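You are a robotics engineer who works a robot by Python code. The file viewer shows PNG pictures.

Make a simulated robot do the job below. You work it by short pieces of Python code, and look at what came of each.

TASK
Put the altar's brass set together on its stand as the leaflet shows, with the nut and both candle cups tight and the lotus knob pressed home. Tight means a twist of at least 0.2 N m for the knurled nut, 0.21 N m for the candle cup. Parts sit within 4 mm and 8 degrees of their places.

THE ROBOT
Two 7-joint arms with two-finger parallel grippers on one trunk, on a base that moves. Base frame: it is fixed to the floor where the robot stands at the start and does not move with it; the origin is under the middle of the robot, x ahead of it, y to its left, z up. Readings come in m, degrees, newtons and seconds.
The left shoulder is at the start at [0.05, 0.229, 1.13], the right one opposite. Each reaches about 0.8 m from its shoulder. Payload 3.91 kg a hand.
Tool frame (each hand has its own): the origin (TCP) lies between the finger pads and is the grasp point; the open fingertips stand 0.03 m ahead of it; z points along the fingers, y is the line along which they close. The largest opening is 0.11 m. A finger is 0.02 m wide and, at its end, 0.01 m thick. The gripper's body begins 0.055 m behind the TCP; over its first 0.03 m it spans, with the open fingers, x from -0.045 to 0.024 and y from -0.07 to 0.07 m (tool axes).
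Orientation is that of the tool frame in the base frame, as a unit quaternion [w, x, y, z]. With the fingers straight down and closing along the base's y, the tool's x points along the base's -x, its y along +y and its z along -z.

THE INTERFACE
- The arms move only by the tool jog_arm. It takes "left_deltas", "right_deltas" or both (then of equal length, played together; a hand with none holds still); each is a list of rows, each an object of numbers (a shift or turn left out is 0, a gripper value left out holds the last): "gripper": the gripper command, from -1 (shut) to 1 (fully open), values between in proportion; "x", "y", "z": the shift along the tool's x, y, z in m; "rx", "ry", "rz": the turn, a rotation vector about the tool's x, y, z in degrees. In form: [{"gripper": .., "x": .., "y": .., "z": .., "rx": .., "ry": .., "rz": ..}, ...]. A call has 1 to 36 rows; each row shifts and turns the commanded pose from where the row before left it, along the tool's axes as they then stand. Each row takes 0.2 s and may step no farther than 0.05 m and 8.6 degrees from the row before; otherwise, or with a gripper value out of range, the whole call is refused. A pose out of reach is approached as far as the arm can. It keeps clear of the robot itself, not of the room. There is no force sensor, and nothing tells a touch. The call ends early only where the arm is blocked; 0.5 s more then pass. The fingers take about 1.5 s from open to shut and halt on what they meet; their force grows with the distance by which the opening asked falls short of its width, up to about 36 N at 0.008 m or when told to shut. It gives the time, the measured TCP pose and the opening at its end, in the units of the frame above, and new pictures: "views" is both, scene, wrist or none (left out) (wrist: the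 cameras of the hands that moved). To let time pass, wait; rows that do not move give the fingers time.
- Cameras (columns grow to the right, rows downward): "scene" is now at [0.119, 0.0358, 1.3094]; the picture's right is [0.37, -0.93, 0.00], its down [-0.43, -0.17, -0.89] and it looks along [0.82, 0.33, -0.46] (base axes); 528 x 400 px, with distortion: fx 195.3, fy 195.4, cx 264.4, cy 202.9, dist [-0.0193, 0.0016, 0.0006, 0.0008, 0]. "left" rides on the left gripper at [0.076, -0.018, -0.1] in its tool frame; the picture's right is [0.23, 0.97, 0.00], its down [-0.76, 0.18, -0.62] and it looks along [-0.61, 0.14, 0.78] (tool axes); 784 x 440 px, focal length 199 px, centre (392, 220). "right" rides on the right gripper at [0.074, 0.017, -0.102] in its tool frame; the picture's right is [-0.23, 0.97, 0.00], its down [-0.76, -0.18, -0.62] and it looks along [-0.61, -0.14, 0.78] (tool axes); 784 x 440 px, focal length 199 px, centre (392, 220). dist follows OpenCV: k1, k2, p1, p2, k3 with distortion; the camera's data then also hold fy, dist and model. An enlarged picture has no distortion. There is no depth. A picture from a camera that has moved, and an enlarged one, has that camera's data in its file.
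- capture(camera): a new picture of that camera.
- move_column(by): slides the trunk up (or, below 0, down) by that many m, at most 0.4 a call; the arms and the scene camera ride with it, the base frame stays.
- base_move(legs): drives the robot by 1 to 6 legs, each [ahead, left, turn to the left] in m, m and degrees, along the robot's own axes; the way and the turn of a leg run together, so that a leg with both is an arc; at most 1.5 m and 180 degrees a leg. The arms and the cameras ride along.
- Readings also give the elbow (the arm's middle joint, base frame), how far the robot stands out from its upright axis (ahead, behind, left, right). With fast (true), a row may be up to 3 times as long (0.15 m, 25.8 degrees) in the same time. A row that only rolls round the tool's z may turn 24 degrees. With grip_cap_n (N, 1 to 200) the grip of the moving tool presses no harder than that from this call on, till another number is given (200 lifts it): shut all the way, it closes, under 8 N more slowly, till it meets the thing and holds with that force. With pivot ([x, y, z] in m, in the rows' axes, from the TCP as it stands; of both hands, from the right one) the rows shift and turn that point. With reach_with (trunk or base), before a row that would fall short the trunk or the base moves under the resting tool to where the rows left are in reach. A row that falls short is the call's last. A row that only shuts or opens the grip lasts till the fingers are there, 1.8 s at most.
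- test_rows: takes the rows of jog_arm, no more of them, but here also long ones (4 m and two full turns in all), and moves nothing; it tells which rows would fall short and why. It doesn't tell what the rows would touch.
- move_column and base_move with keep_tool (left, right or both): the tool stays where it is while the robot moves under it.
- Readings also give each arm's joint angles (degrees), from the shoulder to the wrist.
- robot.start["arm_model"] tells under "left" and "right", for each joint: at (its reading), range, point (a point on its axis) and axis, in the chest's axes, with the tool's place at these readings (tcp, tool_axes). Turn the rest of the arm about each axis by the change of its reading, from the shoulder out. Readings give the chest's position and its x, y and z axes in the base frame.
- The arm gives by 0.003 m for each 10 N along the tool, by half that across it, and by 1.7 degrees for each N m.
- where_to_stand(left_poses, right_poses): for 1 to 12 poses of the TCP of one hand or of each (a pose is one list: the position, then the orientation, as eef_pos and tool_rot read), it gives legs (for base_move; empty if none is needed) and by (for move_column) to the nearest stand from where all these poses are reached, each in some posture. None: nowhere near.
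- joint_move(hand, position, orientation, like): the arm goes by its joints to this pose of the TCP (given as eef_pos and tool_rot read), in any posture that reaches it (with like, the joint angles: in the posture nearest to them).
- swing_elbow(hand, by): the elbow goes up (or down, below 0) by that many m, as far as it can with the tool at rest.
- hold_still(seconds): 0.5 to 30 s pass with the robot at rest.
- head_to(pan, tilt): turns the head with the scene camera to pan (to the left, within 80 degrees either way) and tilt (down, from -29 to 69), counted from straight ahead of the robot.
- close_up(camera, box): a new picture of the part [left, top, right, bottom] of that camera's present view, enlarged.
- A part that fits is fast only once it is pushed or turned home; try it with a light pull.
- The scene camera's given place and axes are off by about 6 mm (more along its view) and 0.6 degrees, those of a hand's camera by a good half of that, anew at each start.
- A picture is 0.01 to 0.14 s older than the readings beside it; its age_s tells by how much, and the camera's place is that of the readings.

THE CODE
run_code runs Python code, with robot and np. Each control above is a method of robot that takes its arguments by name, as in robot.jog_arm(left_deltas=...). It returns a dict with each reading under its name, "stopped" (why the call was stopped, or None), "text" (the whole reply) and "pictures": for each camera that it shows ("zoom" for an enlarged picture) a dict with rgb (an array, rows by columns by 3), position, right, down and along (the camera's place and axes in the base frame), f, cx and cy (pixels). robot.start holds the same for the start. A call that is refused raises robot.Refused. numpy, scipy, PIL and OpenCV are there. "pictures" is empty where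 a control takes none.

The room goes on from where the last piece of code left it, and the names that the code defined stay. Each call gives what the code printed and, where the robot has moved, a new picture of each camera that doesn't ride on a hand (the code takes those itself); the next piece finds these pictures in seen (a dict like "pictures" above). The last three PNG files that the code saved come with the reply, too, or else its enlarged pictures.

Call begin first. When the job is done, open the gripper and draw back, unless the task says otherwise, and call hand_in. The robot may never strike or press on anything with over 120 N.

Request:
begin()

```text
The code runs in /workdir/runs/start0.
t: 0.0
left_eef_pos: [0.2925, 0.2965, 1.0984]
left_tool_rot: [0.0, 0.0, 1.0, 0.0]
left_opening: 0.1102
left_joint angles: [-0.4, 118.3, 24.3, 129.2, -53.6, 88.6, -134.9]
left_elbow: [0.0679, 0.4973, 1.2838]
right_eef_pos: [0.2915, -0.333, 1.0786]
right_tool_rot: [0.0, 0.0, 1.0, 0.0]
right_opening: 0.1101
right_joint angles: [3.4, 106.9, 19.6, 129.0, -62.4, 96.3, -137.0]
right_elbow: [0.061, -0.5235, 1.2247]
trunk travel left (down, up): [-0.35, 0.153]
robot x, y, heading: [0.0005, -0.0023, 0.1]
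stands out: [0.341, 0.295, 0.572, 0.595]
chest position: [-0.0007, 0.0007, 1.1303]
chest axes: [[1.0, 0.0, 0.0], [0.0, 1.0, 0.0], [0.0, 0.0, 1.0]]
head pan, tilt: [21.7, 27.4]
at 0 s; pictures: scene
```

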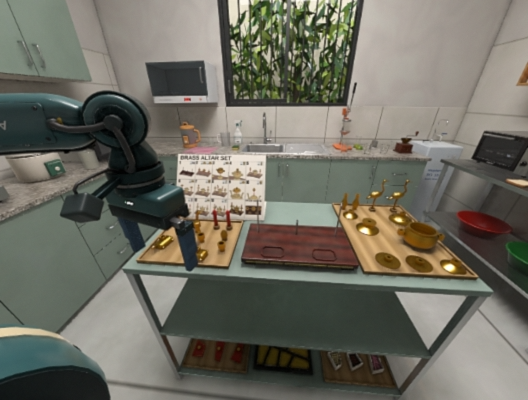

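```python
print(robot.start.keys())
print(robot.start['arm_model'])
r=robot.close_up(camera='scene',box=[170,145,275,225])
print(r['text'])
print({k:(v if k!='rgb' else v.shape) for k,v in r['pictures']['zoom'].items()})
r=robot.close_up(camera='scene',box=[130,195,260,285])
r=robot.close_up(camera='scene',box=[325,170,485,290])
```

```text
dict_keys(['stopped', 'text', 't', 'left_eef_pos', 'left_tool_rot', 'left_opening', 'left_joint angles', 'left_elbow', 'right_eef_pos', 'right_tool_rot', 'right_opening', 'right_joint angles', 'right_elbow', 'trunk travel left (down, up)', 'robot x, y, heading', 'stands out', 'chest position', 'chest axes', 'head pan, tilt', 'pictures', 'arm_model'])
{'left': {'at': [-0.37, 118.34, 24.35, 129.24, -53.59, 88.63, -134.87], 'range': [[-66.0, 170.0], [-23.0, 147.0], [-147.0, 147.0], [2.0, 144.0], [-164.0, 164.0], [-115.0, 115.0], [-172.0, 172.0]], 'point': [[0.05, 0.1646, 0.0], [0.05, 0.229, 0.0], [0.0503, 0.3108, 0.0442], [0.0692, 0.4979, 0.1543], [0.1485, 0.4411, 0.1639], [0.2925, 0.2966, 0.159], [0.2925, 0.2966, 0.104]], 'axis': [[0.0, -1.0, 0.0], [1.0, 0.0, -0.0064], [-0.003, -0.8801, -0.4748], [0.4071, 0.4325, -0.8045], [-0.7055, 0.7083, 0.0238], [0.7085, 0.7057, 0.0002], [-0.0002, 0.0, 1.0]], 'slides': [False, False, False, False, False, False, False], 'tcp': [0.2925, 0.2966, -0.031], 'tool_axes': [[-1.0, -0.0002, -0.0002], [-0.0002, 1.0, 0.0], [0.0002, 0.0, -1.0]]}, 'right': {'at': [3.35, 106.86, 19.59, 129.02, -62.35, 96.28, -136.99], 'range': [[-66.0, 170.0], [-23.0, 147.0], [-147.0, 147.0], [2.0, 144.0], [-164.0, 164.0], [-115.0, 115.0], [-172.0, 172.0]], 'point': [[0.05, -0.1646, 0.0], [0.05, -0.229, 0.0], [0.0484, -0.318, 0.0269], [0.0632, -0.5237, 0.0972], [0.1443, -0.4723, 0.117], [0.2926, -0.334, 0.1393], [0.2926, -0.334,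 0.0843]], 'axis': [[0.0, -1.0, 0.0], [-0.9983, 0.0, -0.0585], [-0.017, -0.957, 0.2895], [-0.3874, 0.2732, 0.8805], [0.7268, 0.6781, 0.1094], [-0.6822, 0.7312, 0.0], [0.0, 0.0, -1.0]], 'slides': [False, False, False, False, False, False, False], 'tcp': [0.2926, -0.334, -0.0507], 'tool_axes': [[-1.0, 0.0, 0.0], [0.0, 1.0, 0.0], [0.0, 0.0, -1.0]]}}
4.96 times; it has an f, cx and cy of its own
{'position': array([0.119 , 0.0358, 1.3094]), 'right': array([ 0.3704, -0.9289,  0.    ]), 'down': array([-0.4268, -0.1702, -0.8882]), 'along': array([ 0.825 ,  0.3289, -0.4595]), 'f': 968.0, 'cx': 473.3, 'cy': 289.0, 'age_s': 0.104, 'rgb': (399, 528, 3)}
at 0 s; pictures: 002_zoom.png, 003_zoom.png, 004_zoom.png
```

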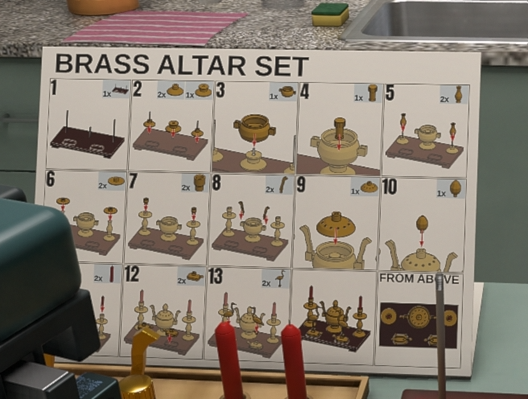

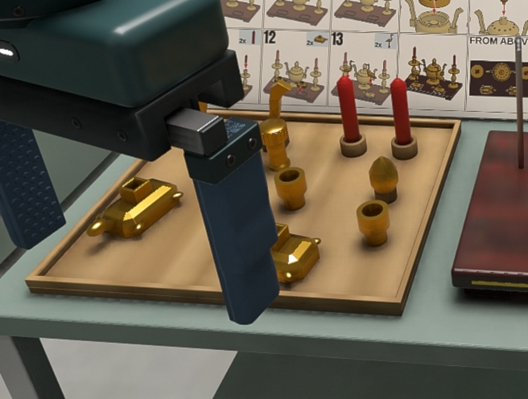

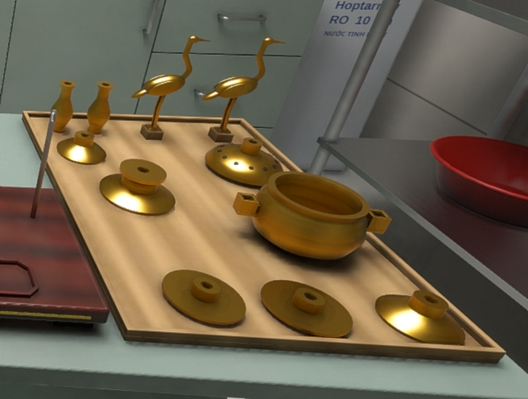

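```python
from PIL import Image
import cv2
def save(p,name,s=1):
    im=Image.fromarray(p['rgb'] if isinstance(p,dict) else p)
    if s!=1: im=im.resize((int(im.width*s),int(im.height*s)),Image.LANCZOS)
    im.save(name)
r=robot.close_up(camera='scene',box=[178,156,266,222]); save(r['pictures']['zoom'],'a.png',2.5)
r=robot.capture(camera='left'); save(r['pictures']['left'],'b.png'); print({k:(v if k!='rgb' else v.shape) for k,v in r['pictures']['left'].items()})
r=robot.capture(camera='right'); save(r['pictures']['right'],'c.png')
print(robot.start['pictures']['scene'].keys())
```

```text
{'position': array([0.2165, 0.2795, 1.1985]), 'right': array([-2.277e-01,  9.737e-01,  3.000e-04]), 'down': array([0.7605, 0.1776, 0.6246]), 'along': array([ 0.6082,  0.1425, -0.7809]), 'f': 199.0, 'cx': 392.0, 'cy': 220.0, 'age_s': 0.099, 'rgb': (440, 784, 3)}
dict_keys(['position', 'right', 'down', 'along', 'f', 'cx', 'cy', 'fy', 'dist', 'model', 'age_s', 'rgb'])
at 0 s; pictures: a.png, b.png, c.png
```

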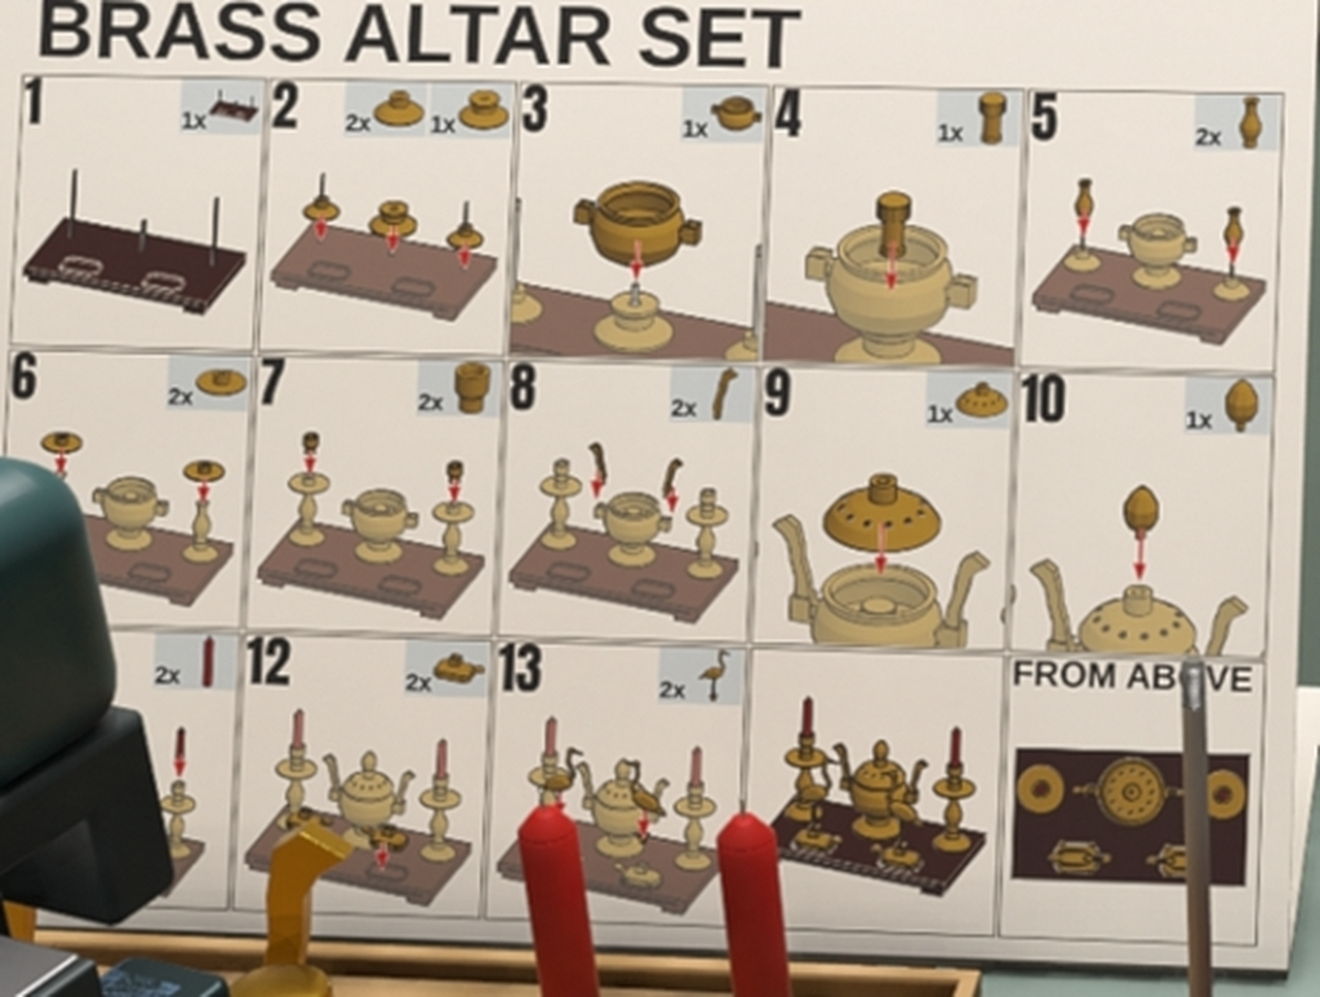

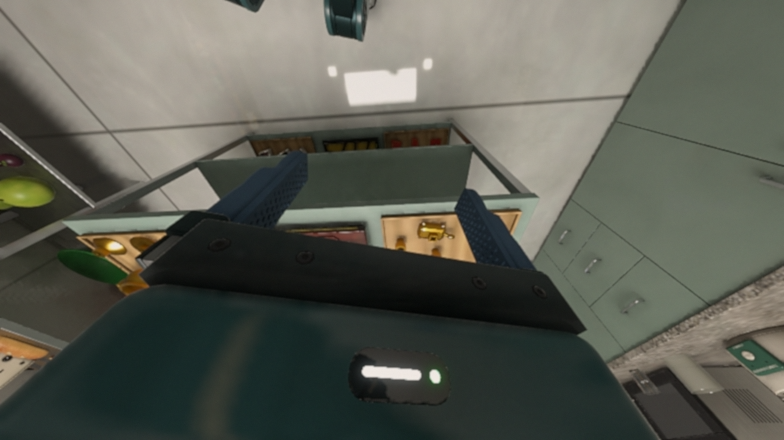

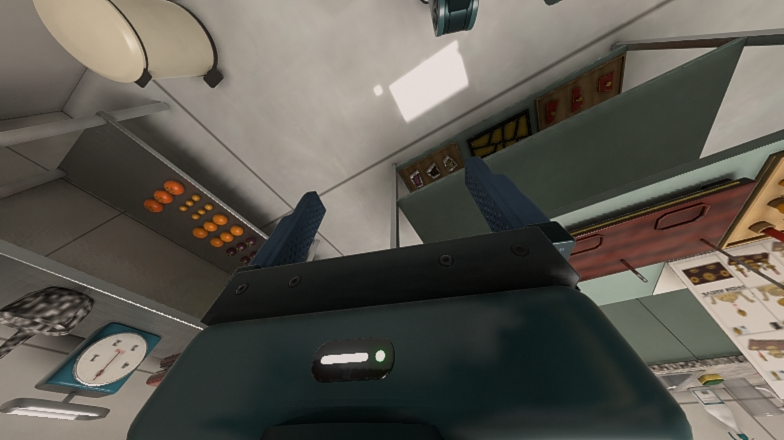

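```python
import time
from scipy.spatial.transform import Rotation as Rot
np.set_printoptions(precision=4,suppress=True,linewidth=150)
def ray(p,u,v):
    if 'dist' in p and p['dist'] is not None and np.any(np.array(p['dist'])!=0):
        K=np.array([[p['f'],0,p['cx']],[0,p.get('fy',p['f']),p['cy']],[0,0,1.]])
        x,y=cv2.undistortPoints(np.array([[[u,v]]],float),K,np.array(p['dist'],float))[0,0]
    else:
        x=(u-p['cx'])/p['f']; y=(v-p['cy'])/p.get('fy',p['f'])
    d=np.array(p['along'])+x*np.array(p['right'])+y*np.array(p['down'])
    return np.array(p['position'],float),d/np.linalg.norm(d)
def proj(p,X):
    X=np.atleast_2d(np.array(X,float))-np.array(p['position'])
    x=X@np.array(p['right']);y=X@np.array(p['down']);z=X@np.array(p['along'])
    x=x/z;y=y/z
    if 'dist' in p and p['dist'] is not None:
        k1,k2,p1,p2,k3=p['dist']; r2=x*x+y*y; s=1+k1*r2+k2*r2**2+k3*r2**3
        x,y=x*s+2*p1*x*y+p2*(r2+2*x*x), y*s+p1*(r2+2*y*y)+2*p2*x*y
    o=np.stack([p['f']*x+p['cx'],p.get('fy',p['f'])*y+p['cy']],-1)
    return o[0] if len(o)==1 else o
def onz(p,u,v,z):
    o,d=ray(p,u,v); return o+d*(z-o[2])/d[2]
def tri(obs):
    A=np.zeros((3,3));b=np.zeros(3);R=[]
    for p,u,v in obs:
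        o,d=ray(p,u,v);M=np.eye(3)-np.outer(d,d);A+=M;b+=M@o;R.append((o,M))
    X=np.linalg.solve(A,b)
    return X,np.array([np.linalg.norm(M@(X-o)) for o,M in R])
S0=robot.start['pictures']['scene']
L0=robot.capture(camera='left')['pictures']['left']
R0=robot.capture(camera='right')['pictures']['right']
print(tri([(S0,123,268),(L0,537,196)]))
print(tri([(S0,492,293),(L0,63,222),(R0,397,200)]))
print(tri([(S0,492,293),(L0,63,222)]))
for uv in [(123,268),(492,293),(243,260),(358,267),(250,225),(342,228)]:
    print(uv,onz(S0,*uv,0.8))
```

```text
(array([0.3644, 0.6185, 0.8471]), array([0.0044, 0.0044]))
(array([ 0.5389, -0.3263,  0.8869]), array([0.0593, 0.0737, 0.1183]))
(array([ 0.7067, -0.4408,  0.8202]), array([0.0036, 0.0036]))
(123, 268) [0.3938 0.6757 0.8   ]
(492, 293) [ 0.7369 -0.463   0.8   ]
(243, 260) [0.5859 0.3057 0.8   ]
(358, 267) [ 0.7032 -0.0823  0.8   ]
(250, 225) [0.8007 0.3798 0.8   ]
(342, 228) [ 0.9336 -0.02    0.8   ]
at 0 s; pictures: none, as the robot has not moved
```

```python
for uv in [(123,268),(492,293),(243,260),(358,267),(250,225),(342,228)]:
    print(uv,onz(S0,*uv,0.835))
print('counter',onz(S0,0,222,0.9),onz(S0,100,182,0.9))
r=robot.head_to(pan=0,tilt=65); save(r['pictures']['scene'],'a.png',2)
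r=robot.head_to(pan=-45,tilt=40); save(r['pictures']['scene'],'b.png',2)
r=robot.head_to(pan=60,tilt=40); save(r['pictures']['scene'],'c.png',2)
print(r['text'])
```

```text
(123, 268) [0.3749 0.6317 0.835 ]
(492, 293) [ 0.6945 -0.4288  0.835 ]
(243, 260) [0.5538 0.2871 0.835 ]
(358, 267) [ 0.6631 -0.0742  0.835 ]
(250, 225) [0.7539 0.3562 0.835 ]
(342, 228) [ 0.8776 -0.0162  0.835 ]
counter [0.3151 1.2419 0.9   ] [0.7453 1.3248 0.9   ]
t: 5.2
left_eef_pos: [0.2925, 0.2965, 1.0984]
left_tool_rot: [0.0, 0.0, 1.0, 0.0]
left_opening: 0.1102
left_joint angles: [-0.4, 118.3, 24.3, 129.2, -53.6, 88.6, -134.9]
left_elbow: [0.0679, 0.4973, 1.2838]
right_eef_pos: [0.2915, -0.333, 1.0786]
right_tool_rot: [0.0, 0.0, 1.0, 0.0]
right_opening: 0.1101
right_joint angles: [3.4, 106.9, 19.6, 129.0, -62.3, 96.3, -137.0]
right_elbow: [0.061, -0.5235, 1.2247]
trunk travel left (down, up): [-0.35, 0.153]
robot x, y, heading: [0.0005, -0.0023, 0.1]
stands out: [0.341, 0.295, 0.572, 0.595]
chest position: [-0.0007, 0.0007, 1.1303]
chest axes: [[1.0, 0.0, 0.0], [0.0, 1.0, 0.0], [0.0, 0.0, 1.0]]
head pan, tilt: [60.0, 39.9]
at 5 s; pictures: scene, a.png, b.png, c.png
```

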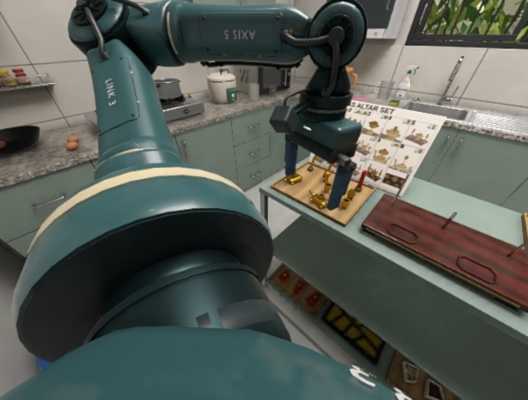

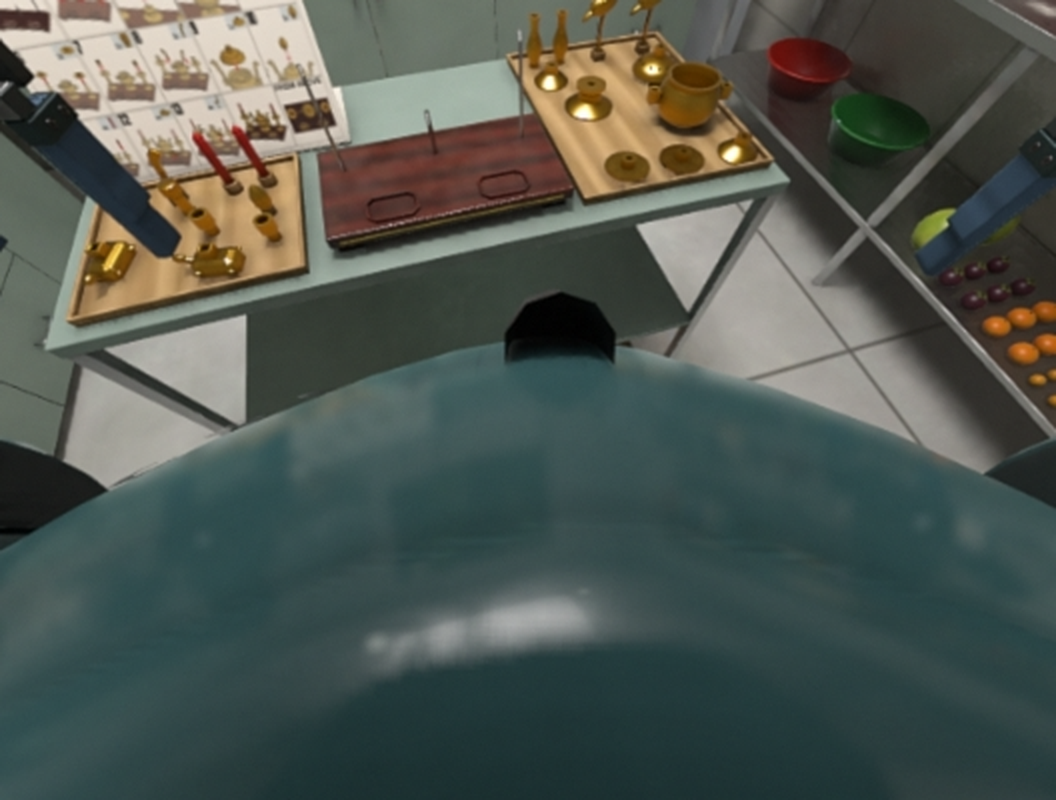

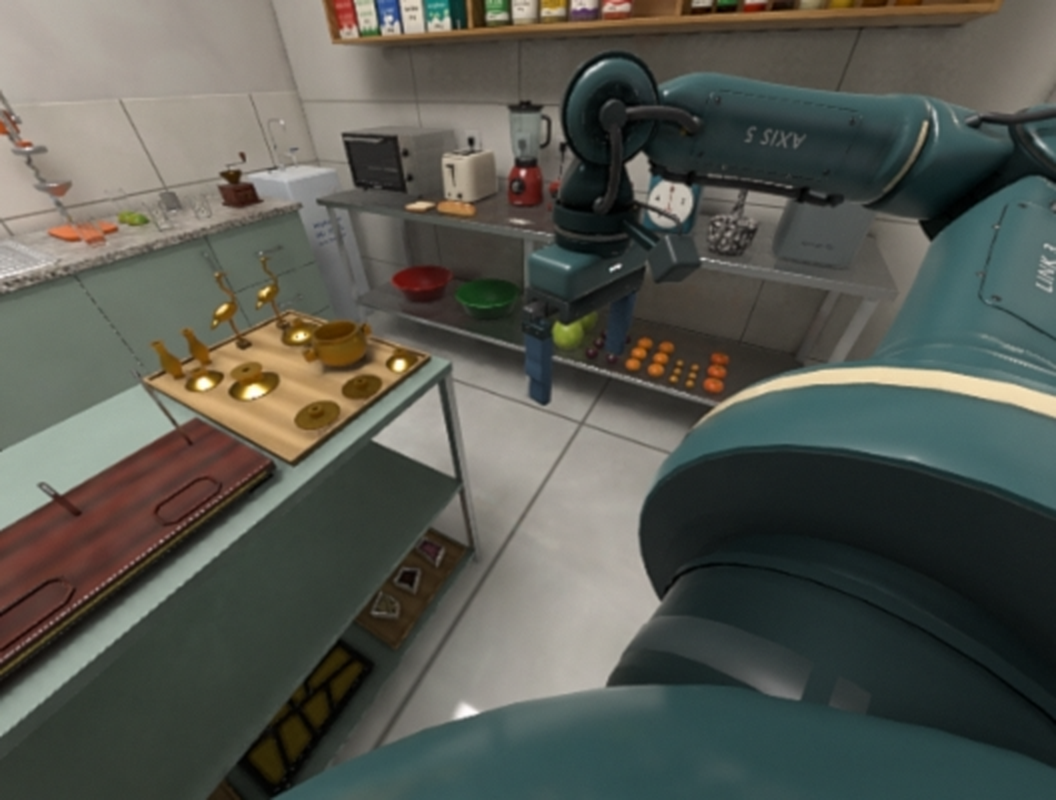

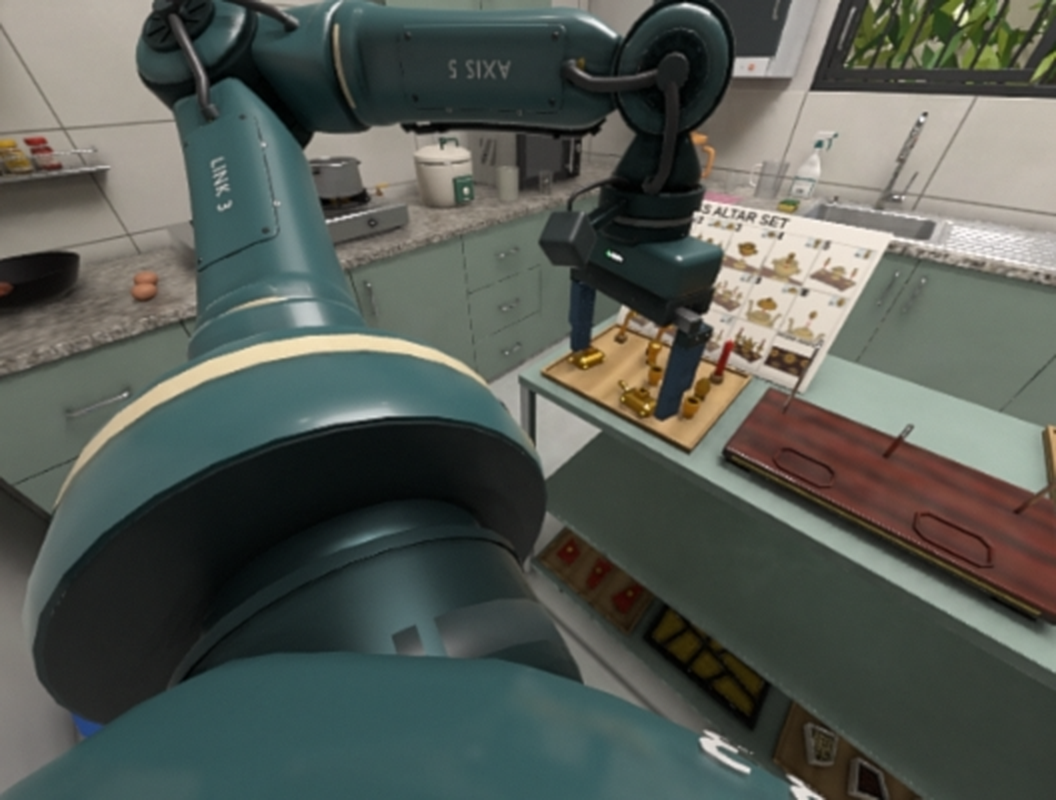

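```python
print(onz(L0,346,40,0.06),onz(L0,255,10,0.06),onz(R0,455,35,0.06),onz(R0,553,3,0.06))
r=robot.move_column(by=0.12)
print(r['text'])
r=robot.close_up(camera='left',box=[200,0,480,157]); save(r['pictures']['zoom'],'a.png')
print(r['pictures']['zoom']['rgb'].shape)
```

```text
[0.1936 0.0738 0.06  ] [ 0.1868 -0.2859  0.06  ] [ 0.1939 -0.0444  0.06  ] [0.188 0.326 0.06 ]
t: 7.2
left_eef_pos: [0.2929, 0.2959, 1.2176]
left_tool_rot: [0.0, 0.0, 1.0, 0.0]
left_opening: 0.1102
left_joint angles: [-0.5, 118.3, 24.5, 129.2, -53.6, 88.7, -134.8]
left_elbow: [0.0709, 0.498, 1.4019]
right_eef_pos: [0.2929, -0.3343, 1.1989]
right_tool_rot: [-0.001, 0.0, 1.0, 0.0]
right_opening: 0.1101
right_joint angles: [3.1, 106.8, 19.8, 129.0, -62.4, 96.3, -137.0]
right_elbow: [0.0643, -0.5251, 1.3481]
trunk travel left (down, up): [-0.47, 0.033]
robot x, y, heading: [0.0005, -0.0023, 0.1]
stands out: [0.341, 0.295, 0.572, 0.595]
chest position: [-0.0005, -0.0012, 1.2502]
chest axes: [[1.0, 0.0, -0.0001], [0.0, 1.0, 0.0], [0.0001, 0.0, 1.0]]
head pan, tilt: [60.0, 39.9]
(440, 784, 3)
at 7 s; pictures: scene, a.png
```

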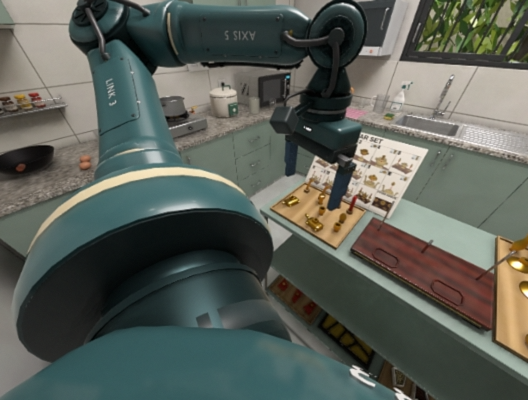

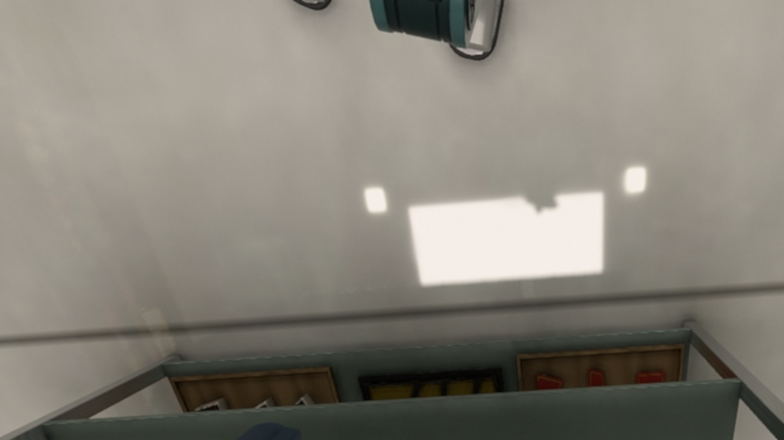

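```python
ST={}
def upd(r):
    for k,v in r.items():
        if k not in('pictures','text'): ST[k]=v
    return r
upd(r if 'left_eef_pos' in r else robot.hold_still(seconds=0.5))
def q2R(q): return Rot.from_quat([q[1],q[2],q[3],q[0]]).as_matrix()
def R2q(R):
    q=Rot.from_matrix(R).as_quat(); return [float(q[3]),float(q[0]),float(q[1]),float(q[2])]
def pose(h): return np.array(ST[h+'_eef_pos'],float),q2R(ST[h+'_tool_rot'])
def mkrows(p0,R0,p1,R1,step=0.04,astep=7.5,n=None):
    rv=Rot.from_matrix(R0.T@R1).as_rotvec()
    if n is None: n=int(max(1,np.ceil(np.linalg.norm(p1-p0)/step-1e-9),np.ceil(np.degrees(np.linalg.norm(rv))/astep-1e-9)))
    rows=[];R=R0.copy();dR=Rot.from_rotvec(rv/n).as_matrix()
    for i in range(n):
        d=R.T@((p1-p0)/n); a=np.degrees(rv/n)
        rows.append(dict(x=float(d[0]),y=float(d[1]),z=float(d[2]),rx=float(a[0]),ry=float(a[1]),rz=float(a[2])))
        R=R@dR
    return rows
print(ST)
r=robot.test_rows(left_deltas=[dict(x=0.06)],right_deltas=[dict(x=0.06)]); print(r)
r=upd(robot.jog_arm(left_deltas=[dict(x=0.03)]*2,right_deltas=[dict(x=0.03)]*2)); print(r['text']); print(r.keys())
```

```text
{'stopped': None, 't': 7.8, 'left_eef_pos': [0.2928, 0.2959, 1.2178], 'left_tool_rot': [0.0, 0.0, 1.0, 0.0], 'left_opening': 0.1102, 'left_joint angles': [-0.5, 118.3, 24.5, 129.2, -53.6, 88.7, -134.8], 'left_elbow': [0.0671, 0.4957, 1.4045], 'right_eef_pos': [0.2927, -0.3343, 1.1992], 'right_tool_rot': [0.0, 0.0, 1.0, 0.0], 'right_opening': 0.1101, 'right_joint angles': [3.2, 106.8, 19.8, 129.0, -62.4, 96.4, -137.0], 'right_elbow': [0.063, -0.5279, 1.3481], 'trunk travel left (down, up)': [-0.47, 0.033], 'robot x, y, heading': [0.0005, -0.0023, 0.1], 'stands out': [0.341, 0.295, 0.572, 0.595], 'chest position': [-0.0006, -0.0012, 1.2502], 'chest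 axes': [[1.0, 0.0, 0.0], [0.0, 1.0, 0.0], [0.0, 0.0, 1.0]], 'head pan, tilt': [60.0, 39.9]}
{'stopped': None, 'text': 'every row is in reach', 'every row is in reach': '', 'pictures': {}}
t: 9.1
left_eef_pos: [0.2321, 0.2974, 1.2185]
left_tool_rot: [0.002, 0.0, 1.0, -0.002]
left_opening: 0.1102
left_joint angles: [15.7, 107.6, 19.8, 139.2, -51.4, 98.4, -127.1]
left_elbow: [0.038, 0.524, 1.3494]
right_eef_pos: [0.2332, -0.3328, 1.1992]
right_tool_rot: [0.001, 0.0, 1.0, 0.0]
right_opening: 0.1101
right_joint angles: [36.9, 113.6, -10.0, 138.9, -55.9, 93.5, -139.7]
right_elbow: [-0.0043, -0.5141, 1.3586]
left joints allow a turn about the tool's z of: [50.0, -320.0]
right joints allow a turn about the tool's z of: [330.0, -40.0]
trunk travel left (down, up): [-0.47, 0.033]
robot x, y, heading: [0.0005, -0.0023, 0.1]
stands out: [0.295, 0.295, 0.593, 0.588]
chest position: [-0.0004, -0.0011, 1.2504]
chest axes: [[1.0, 0.0, -0.0002], [0.0, 1.0, -0.0001], [0.0002, 0.0001, 1.0]]
head pan, tilt: [60.0, 39.9]
dict_keys(['stopped', 'text', 't', 'left_eef_pos', 'left_tool_rot', 'left_opening', 'left_joint angles', 'left_elbow', 'right_eef_pos', 'right_tool_rot', 'right_opening', 'right_joint angles', 'right_elbow', "left joints allow a turn about the tool's z of", "right joints allow a turn about the tool's z of", 'trunk travel left (down, up)', 'robot x, y, heading', 'stands out', 'chest position', 'chest axes', 'head pan, tilt', 'pictures'])
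at 9 s; pictures: scene
```

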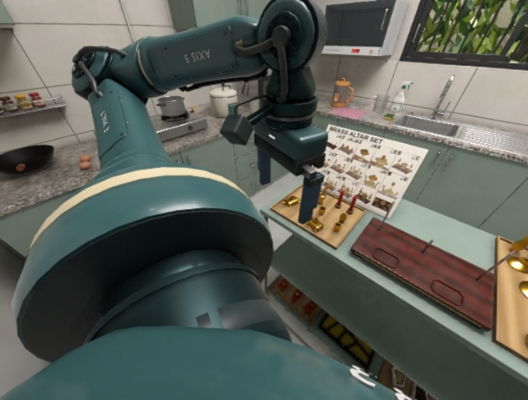

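```python
robot.head_to(pan=0,tilt=42)
r=upd(robot.base_move(legs=[[0,0,16.8],[0.10,-0.07,0]])); print(r['text'])
save(r['pictures']['scene'],'a.png',2)
print({k:(v if k!='rgb' else v.shape) for k,v in r['pictures']['scene'].items()})
```

```text
t: 13.7
left_eef_pos: [0.2521, 0.3118, 1.2194]
left_tool_rot: [-0.001, -0.144, 0.99, 0.0]
left_opening: 0.1102
left_joint angles: [15.4, 107.8, 19.9, 139.1, -51.4, 98.4, -127.2]
left_elbow: [0.0029, 0.4732, 1.3524]
right_eef_pos: [0.4306, -0.2939, 1.1989]
right_tool_rot: [0.0, -0.143, 0.99, 0.0]
right_opening: 0.1101
right_joint angles: [36.9, 113.6, -10.0, 138.8, -55.8, 93.7, -139.9]
right_elbow: [0.2544, -0.5369, 1.3562]
trunk travel left (down, up): [-0.47, 0.033]
robot x, y, heading: [0.1154, -0.0389, 16.5]
stands out: [0.295, 0.295, 0.593, 0.588]
chest position: [0.1134, -0.0398, 1.2488]
chest axes: [[0.959, 0.2834, 0.0], [-0.2834, 0.959, -0.0002], [-0.0001, 0.0002, 1.0]]
head pan, tilt: [-0.1, 41.9]
{'position': array([ 0.2259, -0.0061,  1.4056]), 'right': array([ 0.2819, -0.9594,  0.0002]), 'down': array([-0.6411, -0.1885, -0.7439]), 'along': array([ 0.7137,  0.2096, -0.6683]), 'f': 195.3, 'cx': 264.4, 'cy': 202.9, 'fy': 195.4, 'dist': array([-0.0193,  0.0016,  0.0006,  0.0008,  0.    ]), 'model': 'radial', 'age_s': 0.098, 'rgb': (400, 528, 3)}
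at 14 s; pictures: scene, a.png
```

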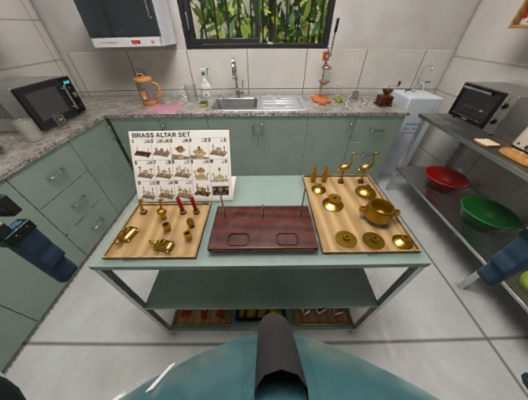

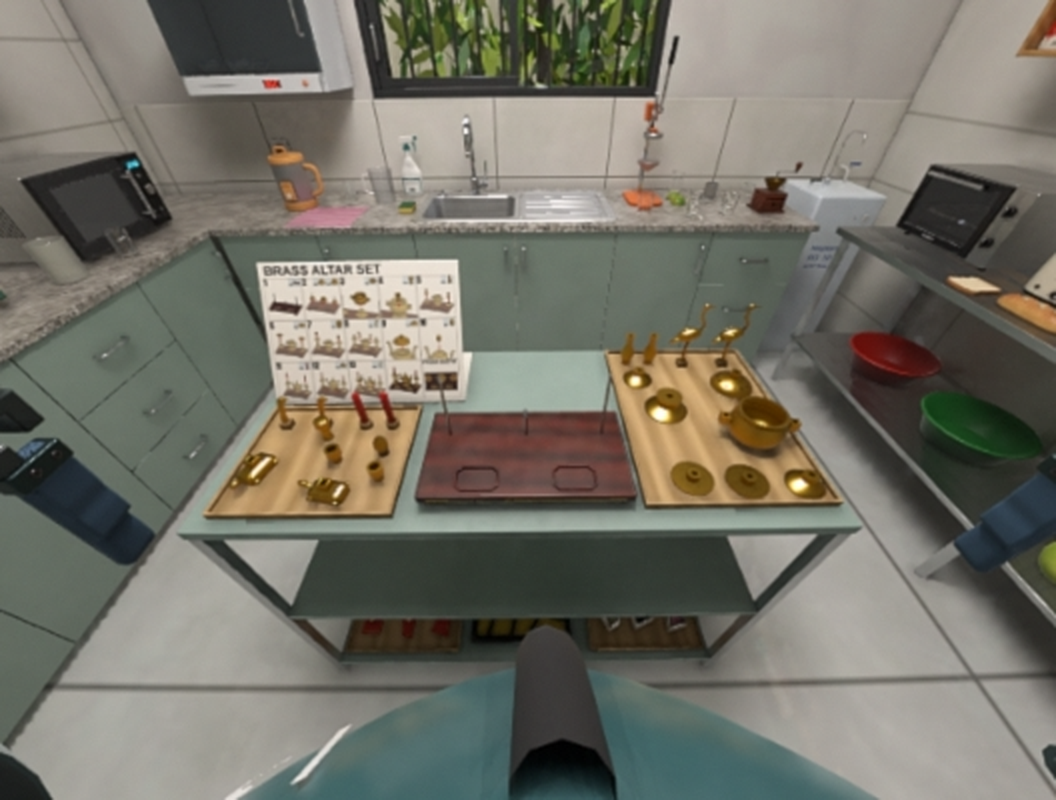

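```python
TH=np.radians(16.8); RW=Rot.from_rotvec([0,0,TH]).as_matrix()  # W axes in base
def toW(p):
    p=dict(p)
    for k in('position','right','down','along'): p[k]=RW.T@np.array(p[k],float)
    return p
def pose(h): return RW.T@np.array(ST[h+'_eef_pos'],float),RW.T@q2R(ST[h+'_tool_rot'])
def cap(c): return toW(robot.capture(camera=c)['pictures'][c])
def zoom(c,box): return toW(robot.close_up(camera=c,box=[int(round(b)) for b in box])['pictures']['zoom'])
S1=cap('scene')
z1=zoom('scene',[150,140,238,206]); save(z1,'a.png',2.5)
z2=zoom('scene',[100,180,216,268]); save(z2,'b.png',2.5)
z3=zoom('scene',[290,145,440,259]); save(z3,'c.png',2.5)
for uv in [(90,267),(431,265),(208,249),(318,249),(217,206),(311,206)]:
    print(uv,onz(S1,*uv,0.835))
```

```text
(90, 267) [0.5431 0.4928 0.835 ]
(431, 265) [ 0.543 -0.617  0.835]
(208, 249) [0.6118 0.1216 0.835 ]
(318, 249) [ 0.6092 -0.26    0.835 ]
(217, 206) [0.8311 0.1282 0.835 ]
(311, 206) [ 0.8282 -0.2761  0.835 ]
at 14 s; pictures: a.png, b.png, c.png
```

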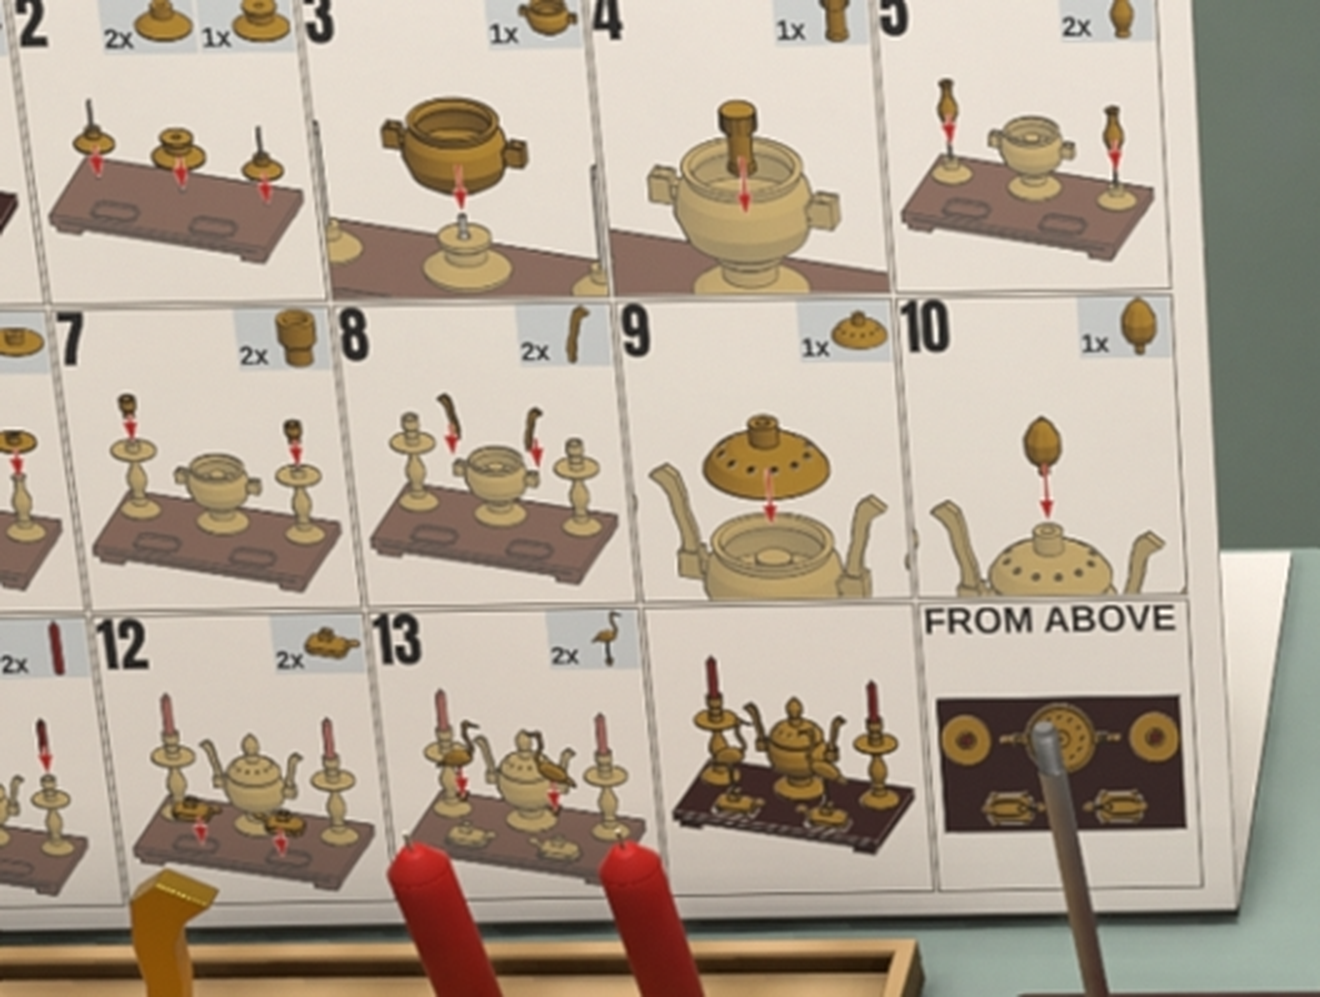

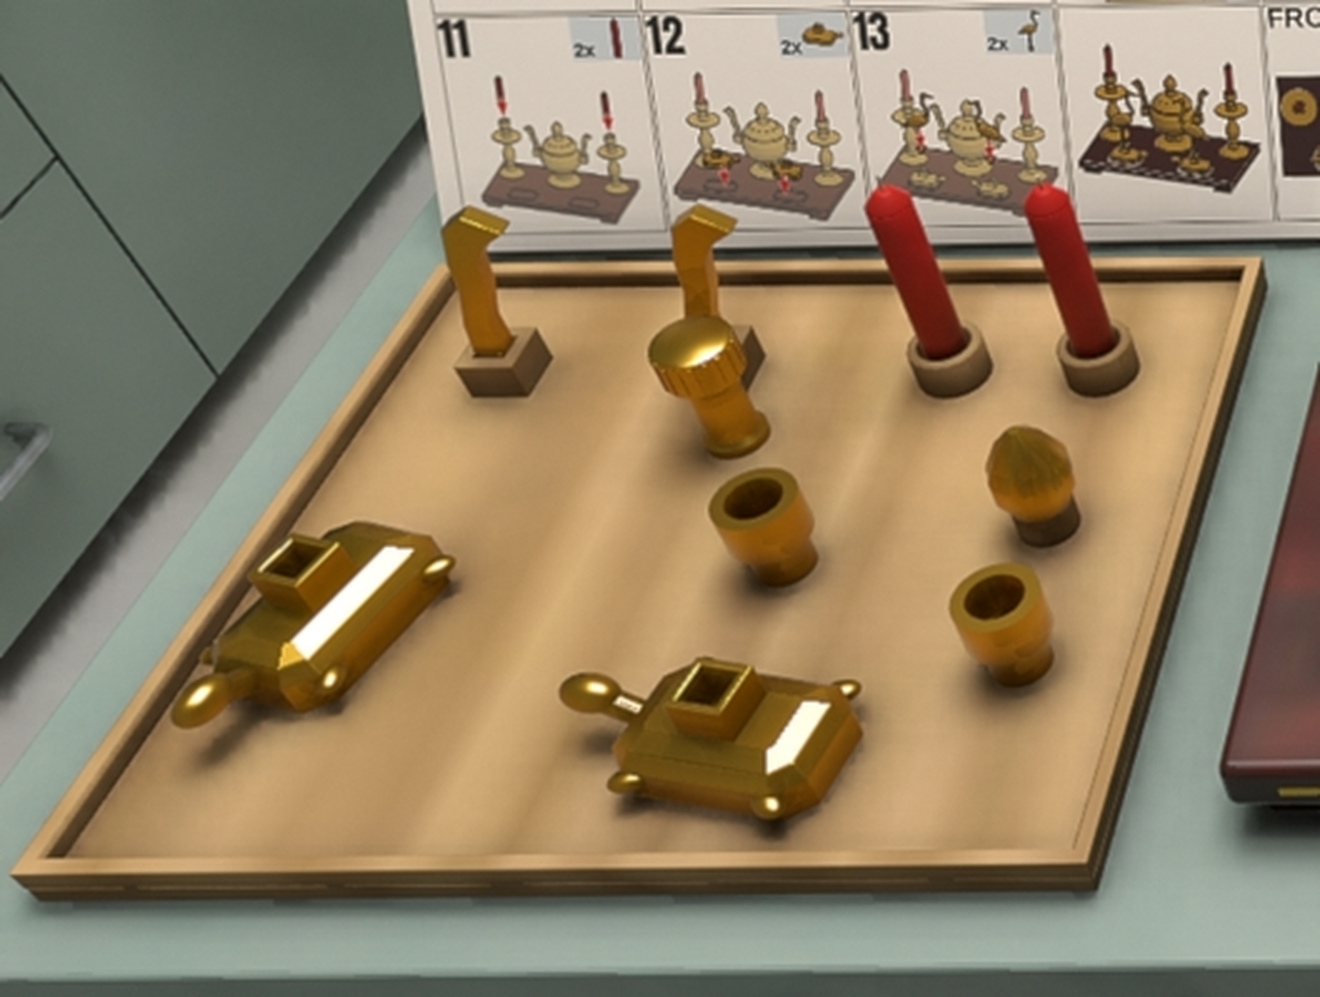

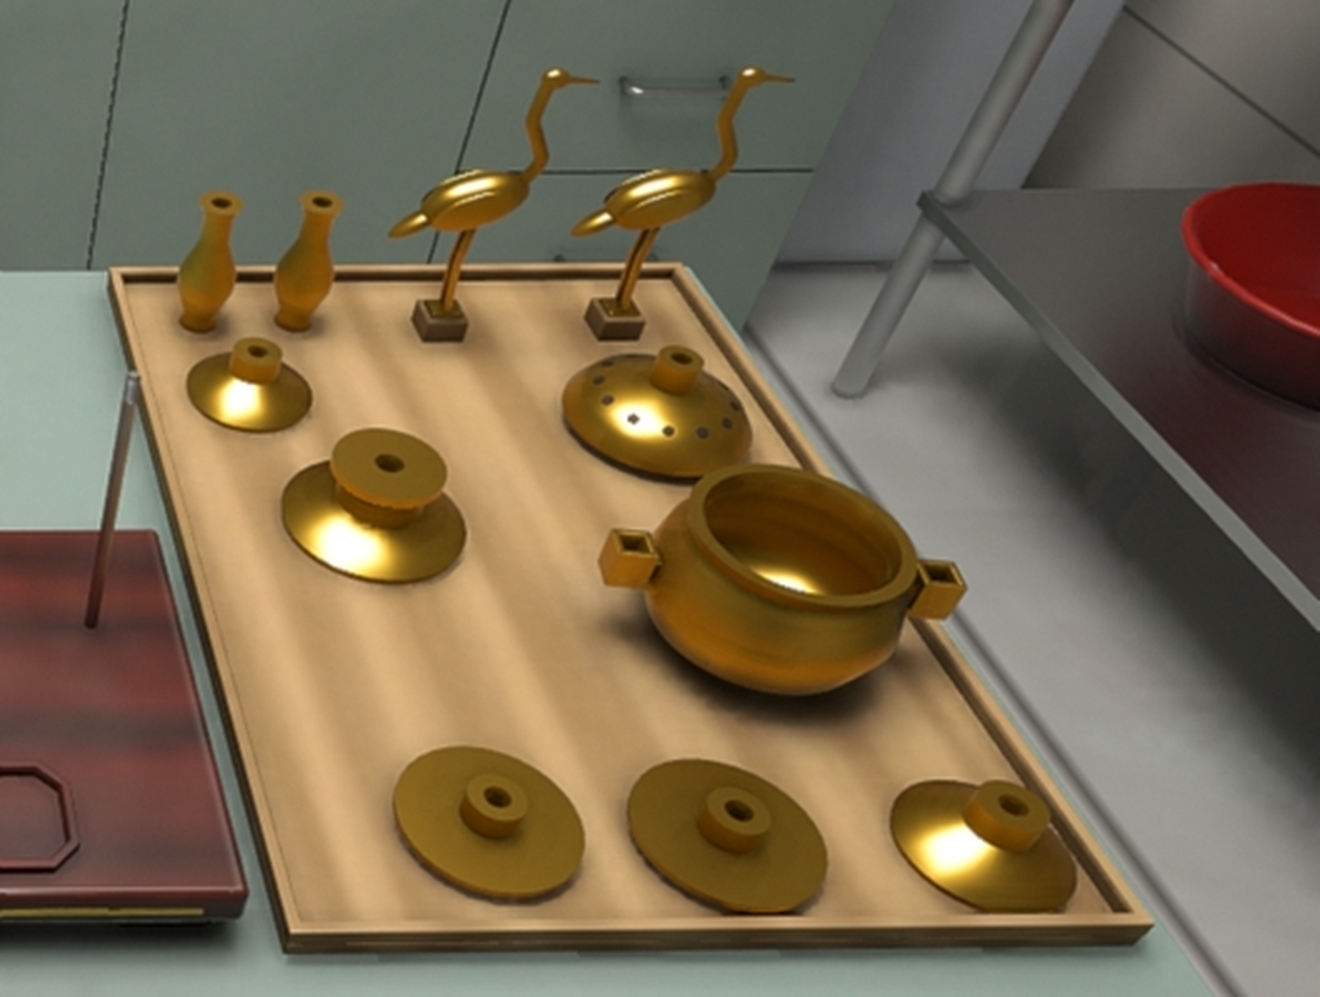

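```python
def basepos():
    b=ST['robot x, y, heading']; p=RW.T@np.array([b[0],b[1],0]); return np.array([p[0],p[1],b[2]-16.8])
print(basepos())
r=upd(robot.base_move(legs=[[0.12,0.0,0.3]])); print(r['text']); print(basepos())
r=robot.head_to(pan=0,tilt=48); upd(r)
S2=cap('scene'); save(S2,'a.png',2)
z=zoom('scene',[190,140,340,254]); save(z,'b.png',2.5)
print(pose('left'),pose('right'))
```

```text
[ 0.0992 -0.0706 -0.3   ]
t: 15.4
left_eef_pos: [0.3637, 0.345, 1.2185]
left_tool_rot: [0.0, -0.146, 0.989, 0.0]
left_opening: 0.1102
left_joint angles: [15.4, 107.8, 19.9, 139.1, -51.3, 98.4, -127.2]
left_elbow: [0.1167, 0.5041, 1.3521]
right_eef_pos: [0.5465, -0.2589, 1.1986]
right_tool_rot: [0.0, -0.146, 0.989, 0.001]
right_opening: 0.1101
right_joint angles: [36.8, 113.6, -10.0, 138.8, -55.8, 93.7, -139.9]
right_elbow: [0.3694, -0.4982, 1.3569]
trunk travel left (down, up): [-0.47, 0.033]
robot x, y, heading: [0.2299, -0.0075, 16.7]
stands out: [0.295, 0.295, 0.593, 0.588]
chest position: [0.2273, -0.0058, 1.2508]
chest axes: [[0.9576, 0.2882, 0.0005], [-0.2882, 0.9576, 0.0], [-0.0005, -0.0002, 1.0]]
head pan, tilt: [-0.1, 41.9]
[ 0.2179 -0.0736 -0.1   ]
(array([0.4481, 0.2254, 1.2197]), array([[-1.    ,  0.0001,  0.    ],
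       [ 0.0001,  1.    ,  0.    ],
       [ 0.    ,  0.    , -1.    ]])) (array([ 0.4488, -0.4064,  1.1993]), array([[-1.    ,  0.0001, -0.0023],
       [ 0.0001,  1.    , -0.0017],
       [ 0.0023, -0.0017, -1.    ]]))
at 16 s; pictures: scene, a.png, b.png
```

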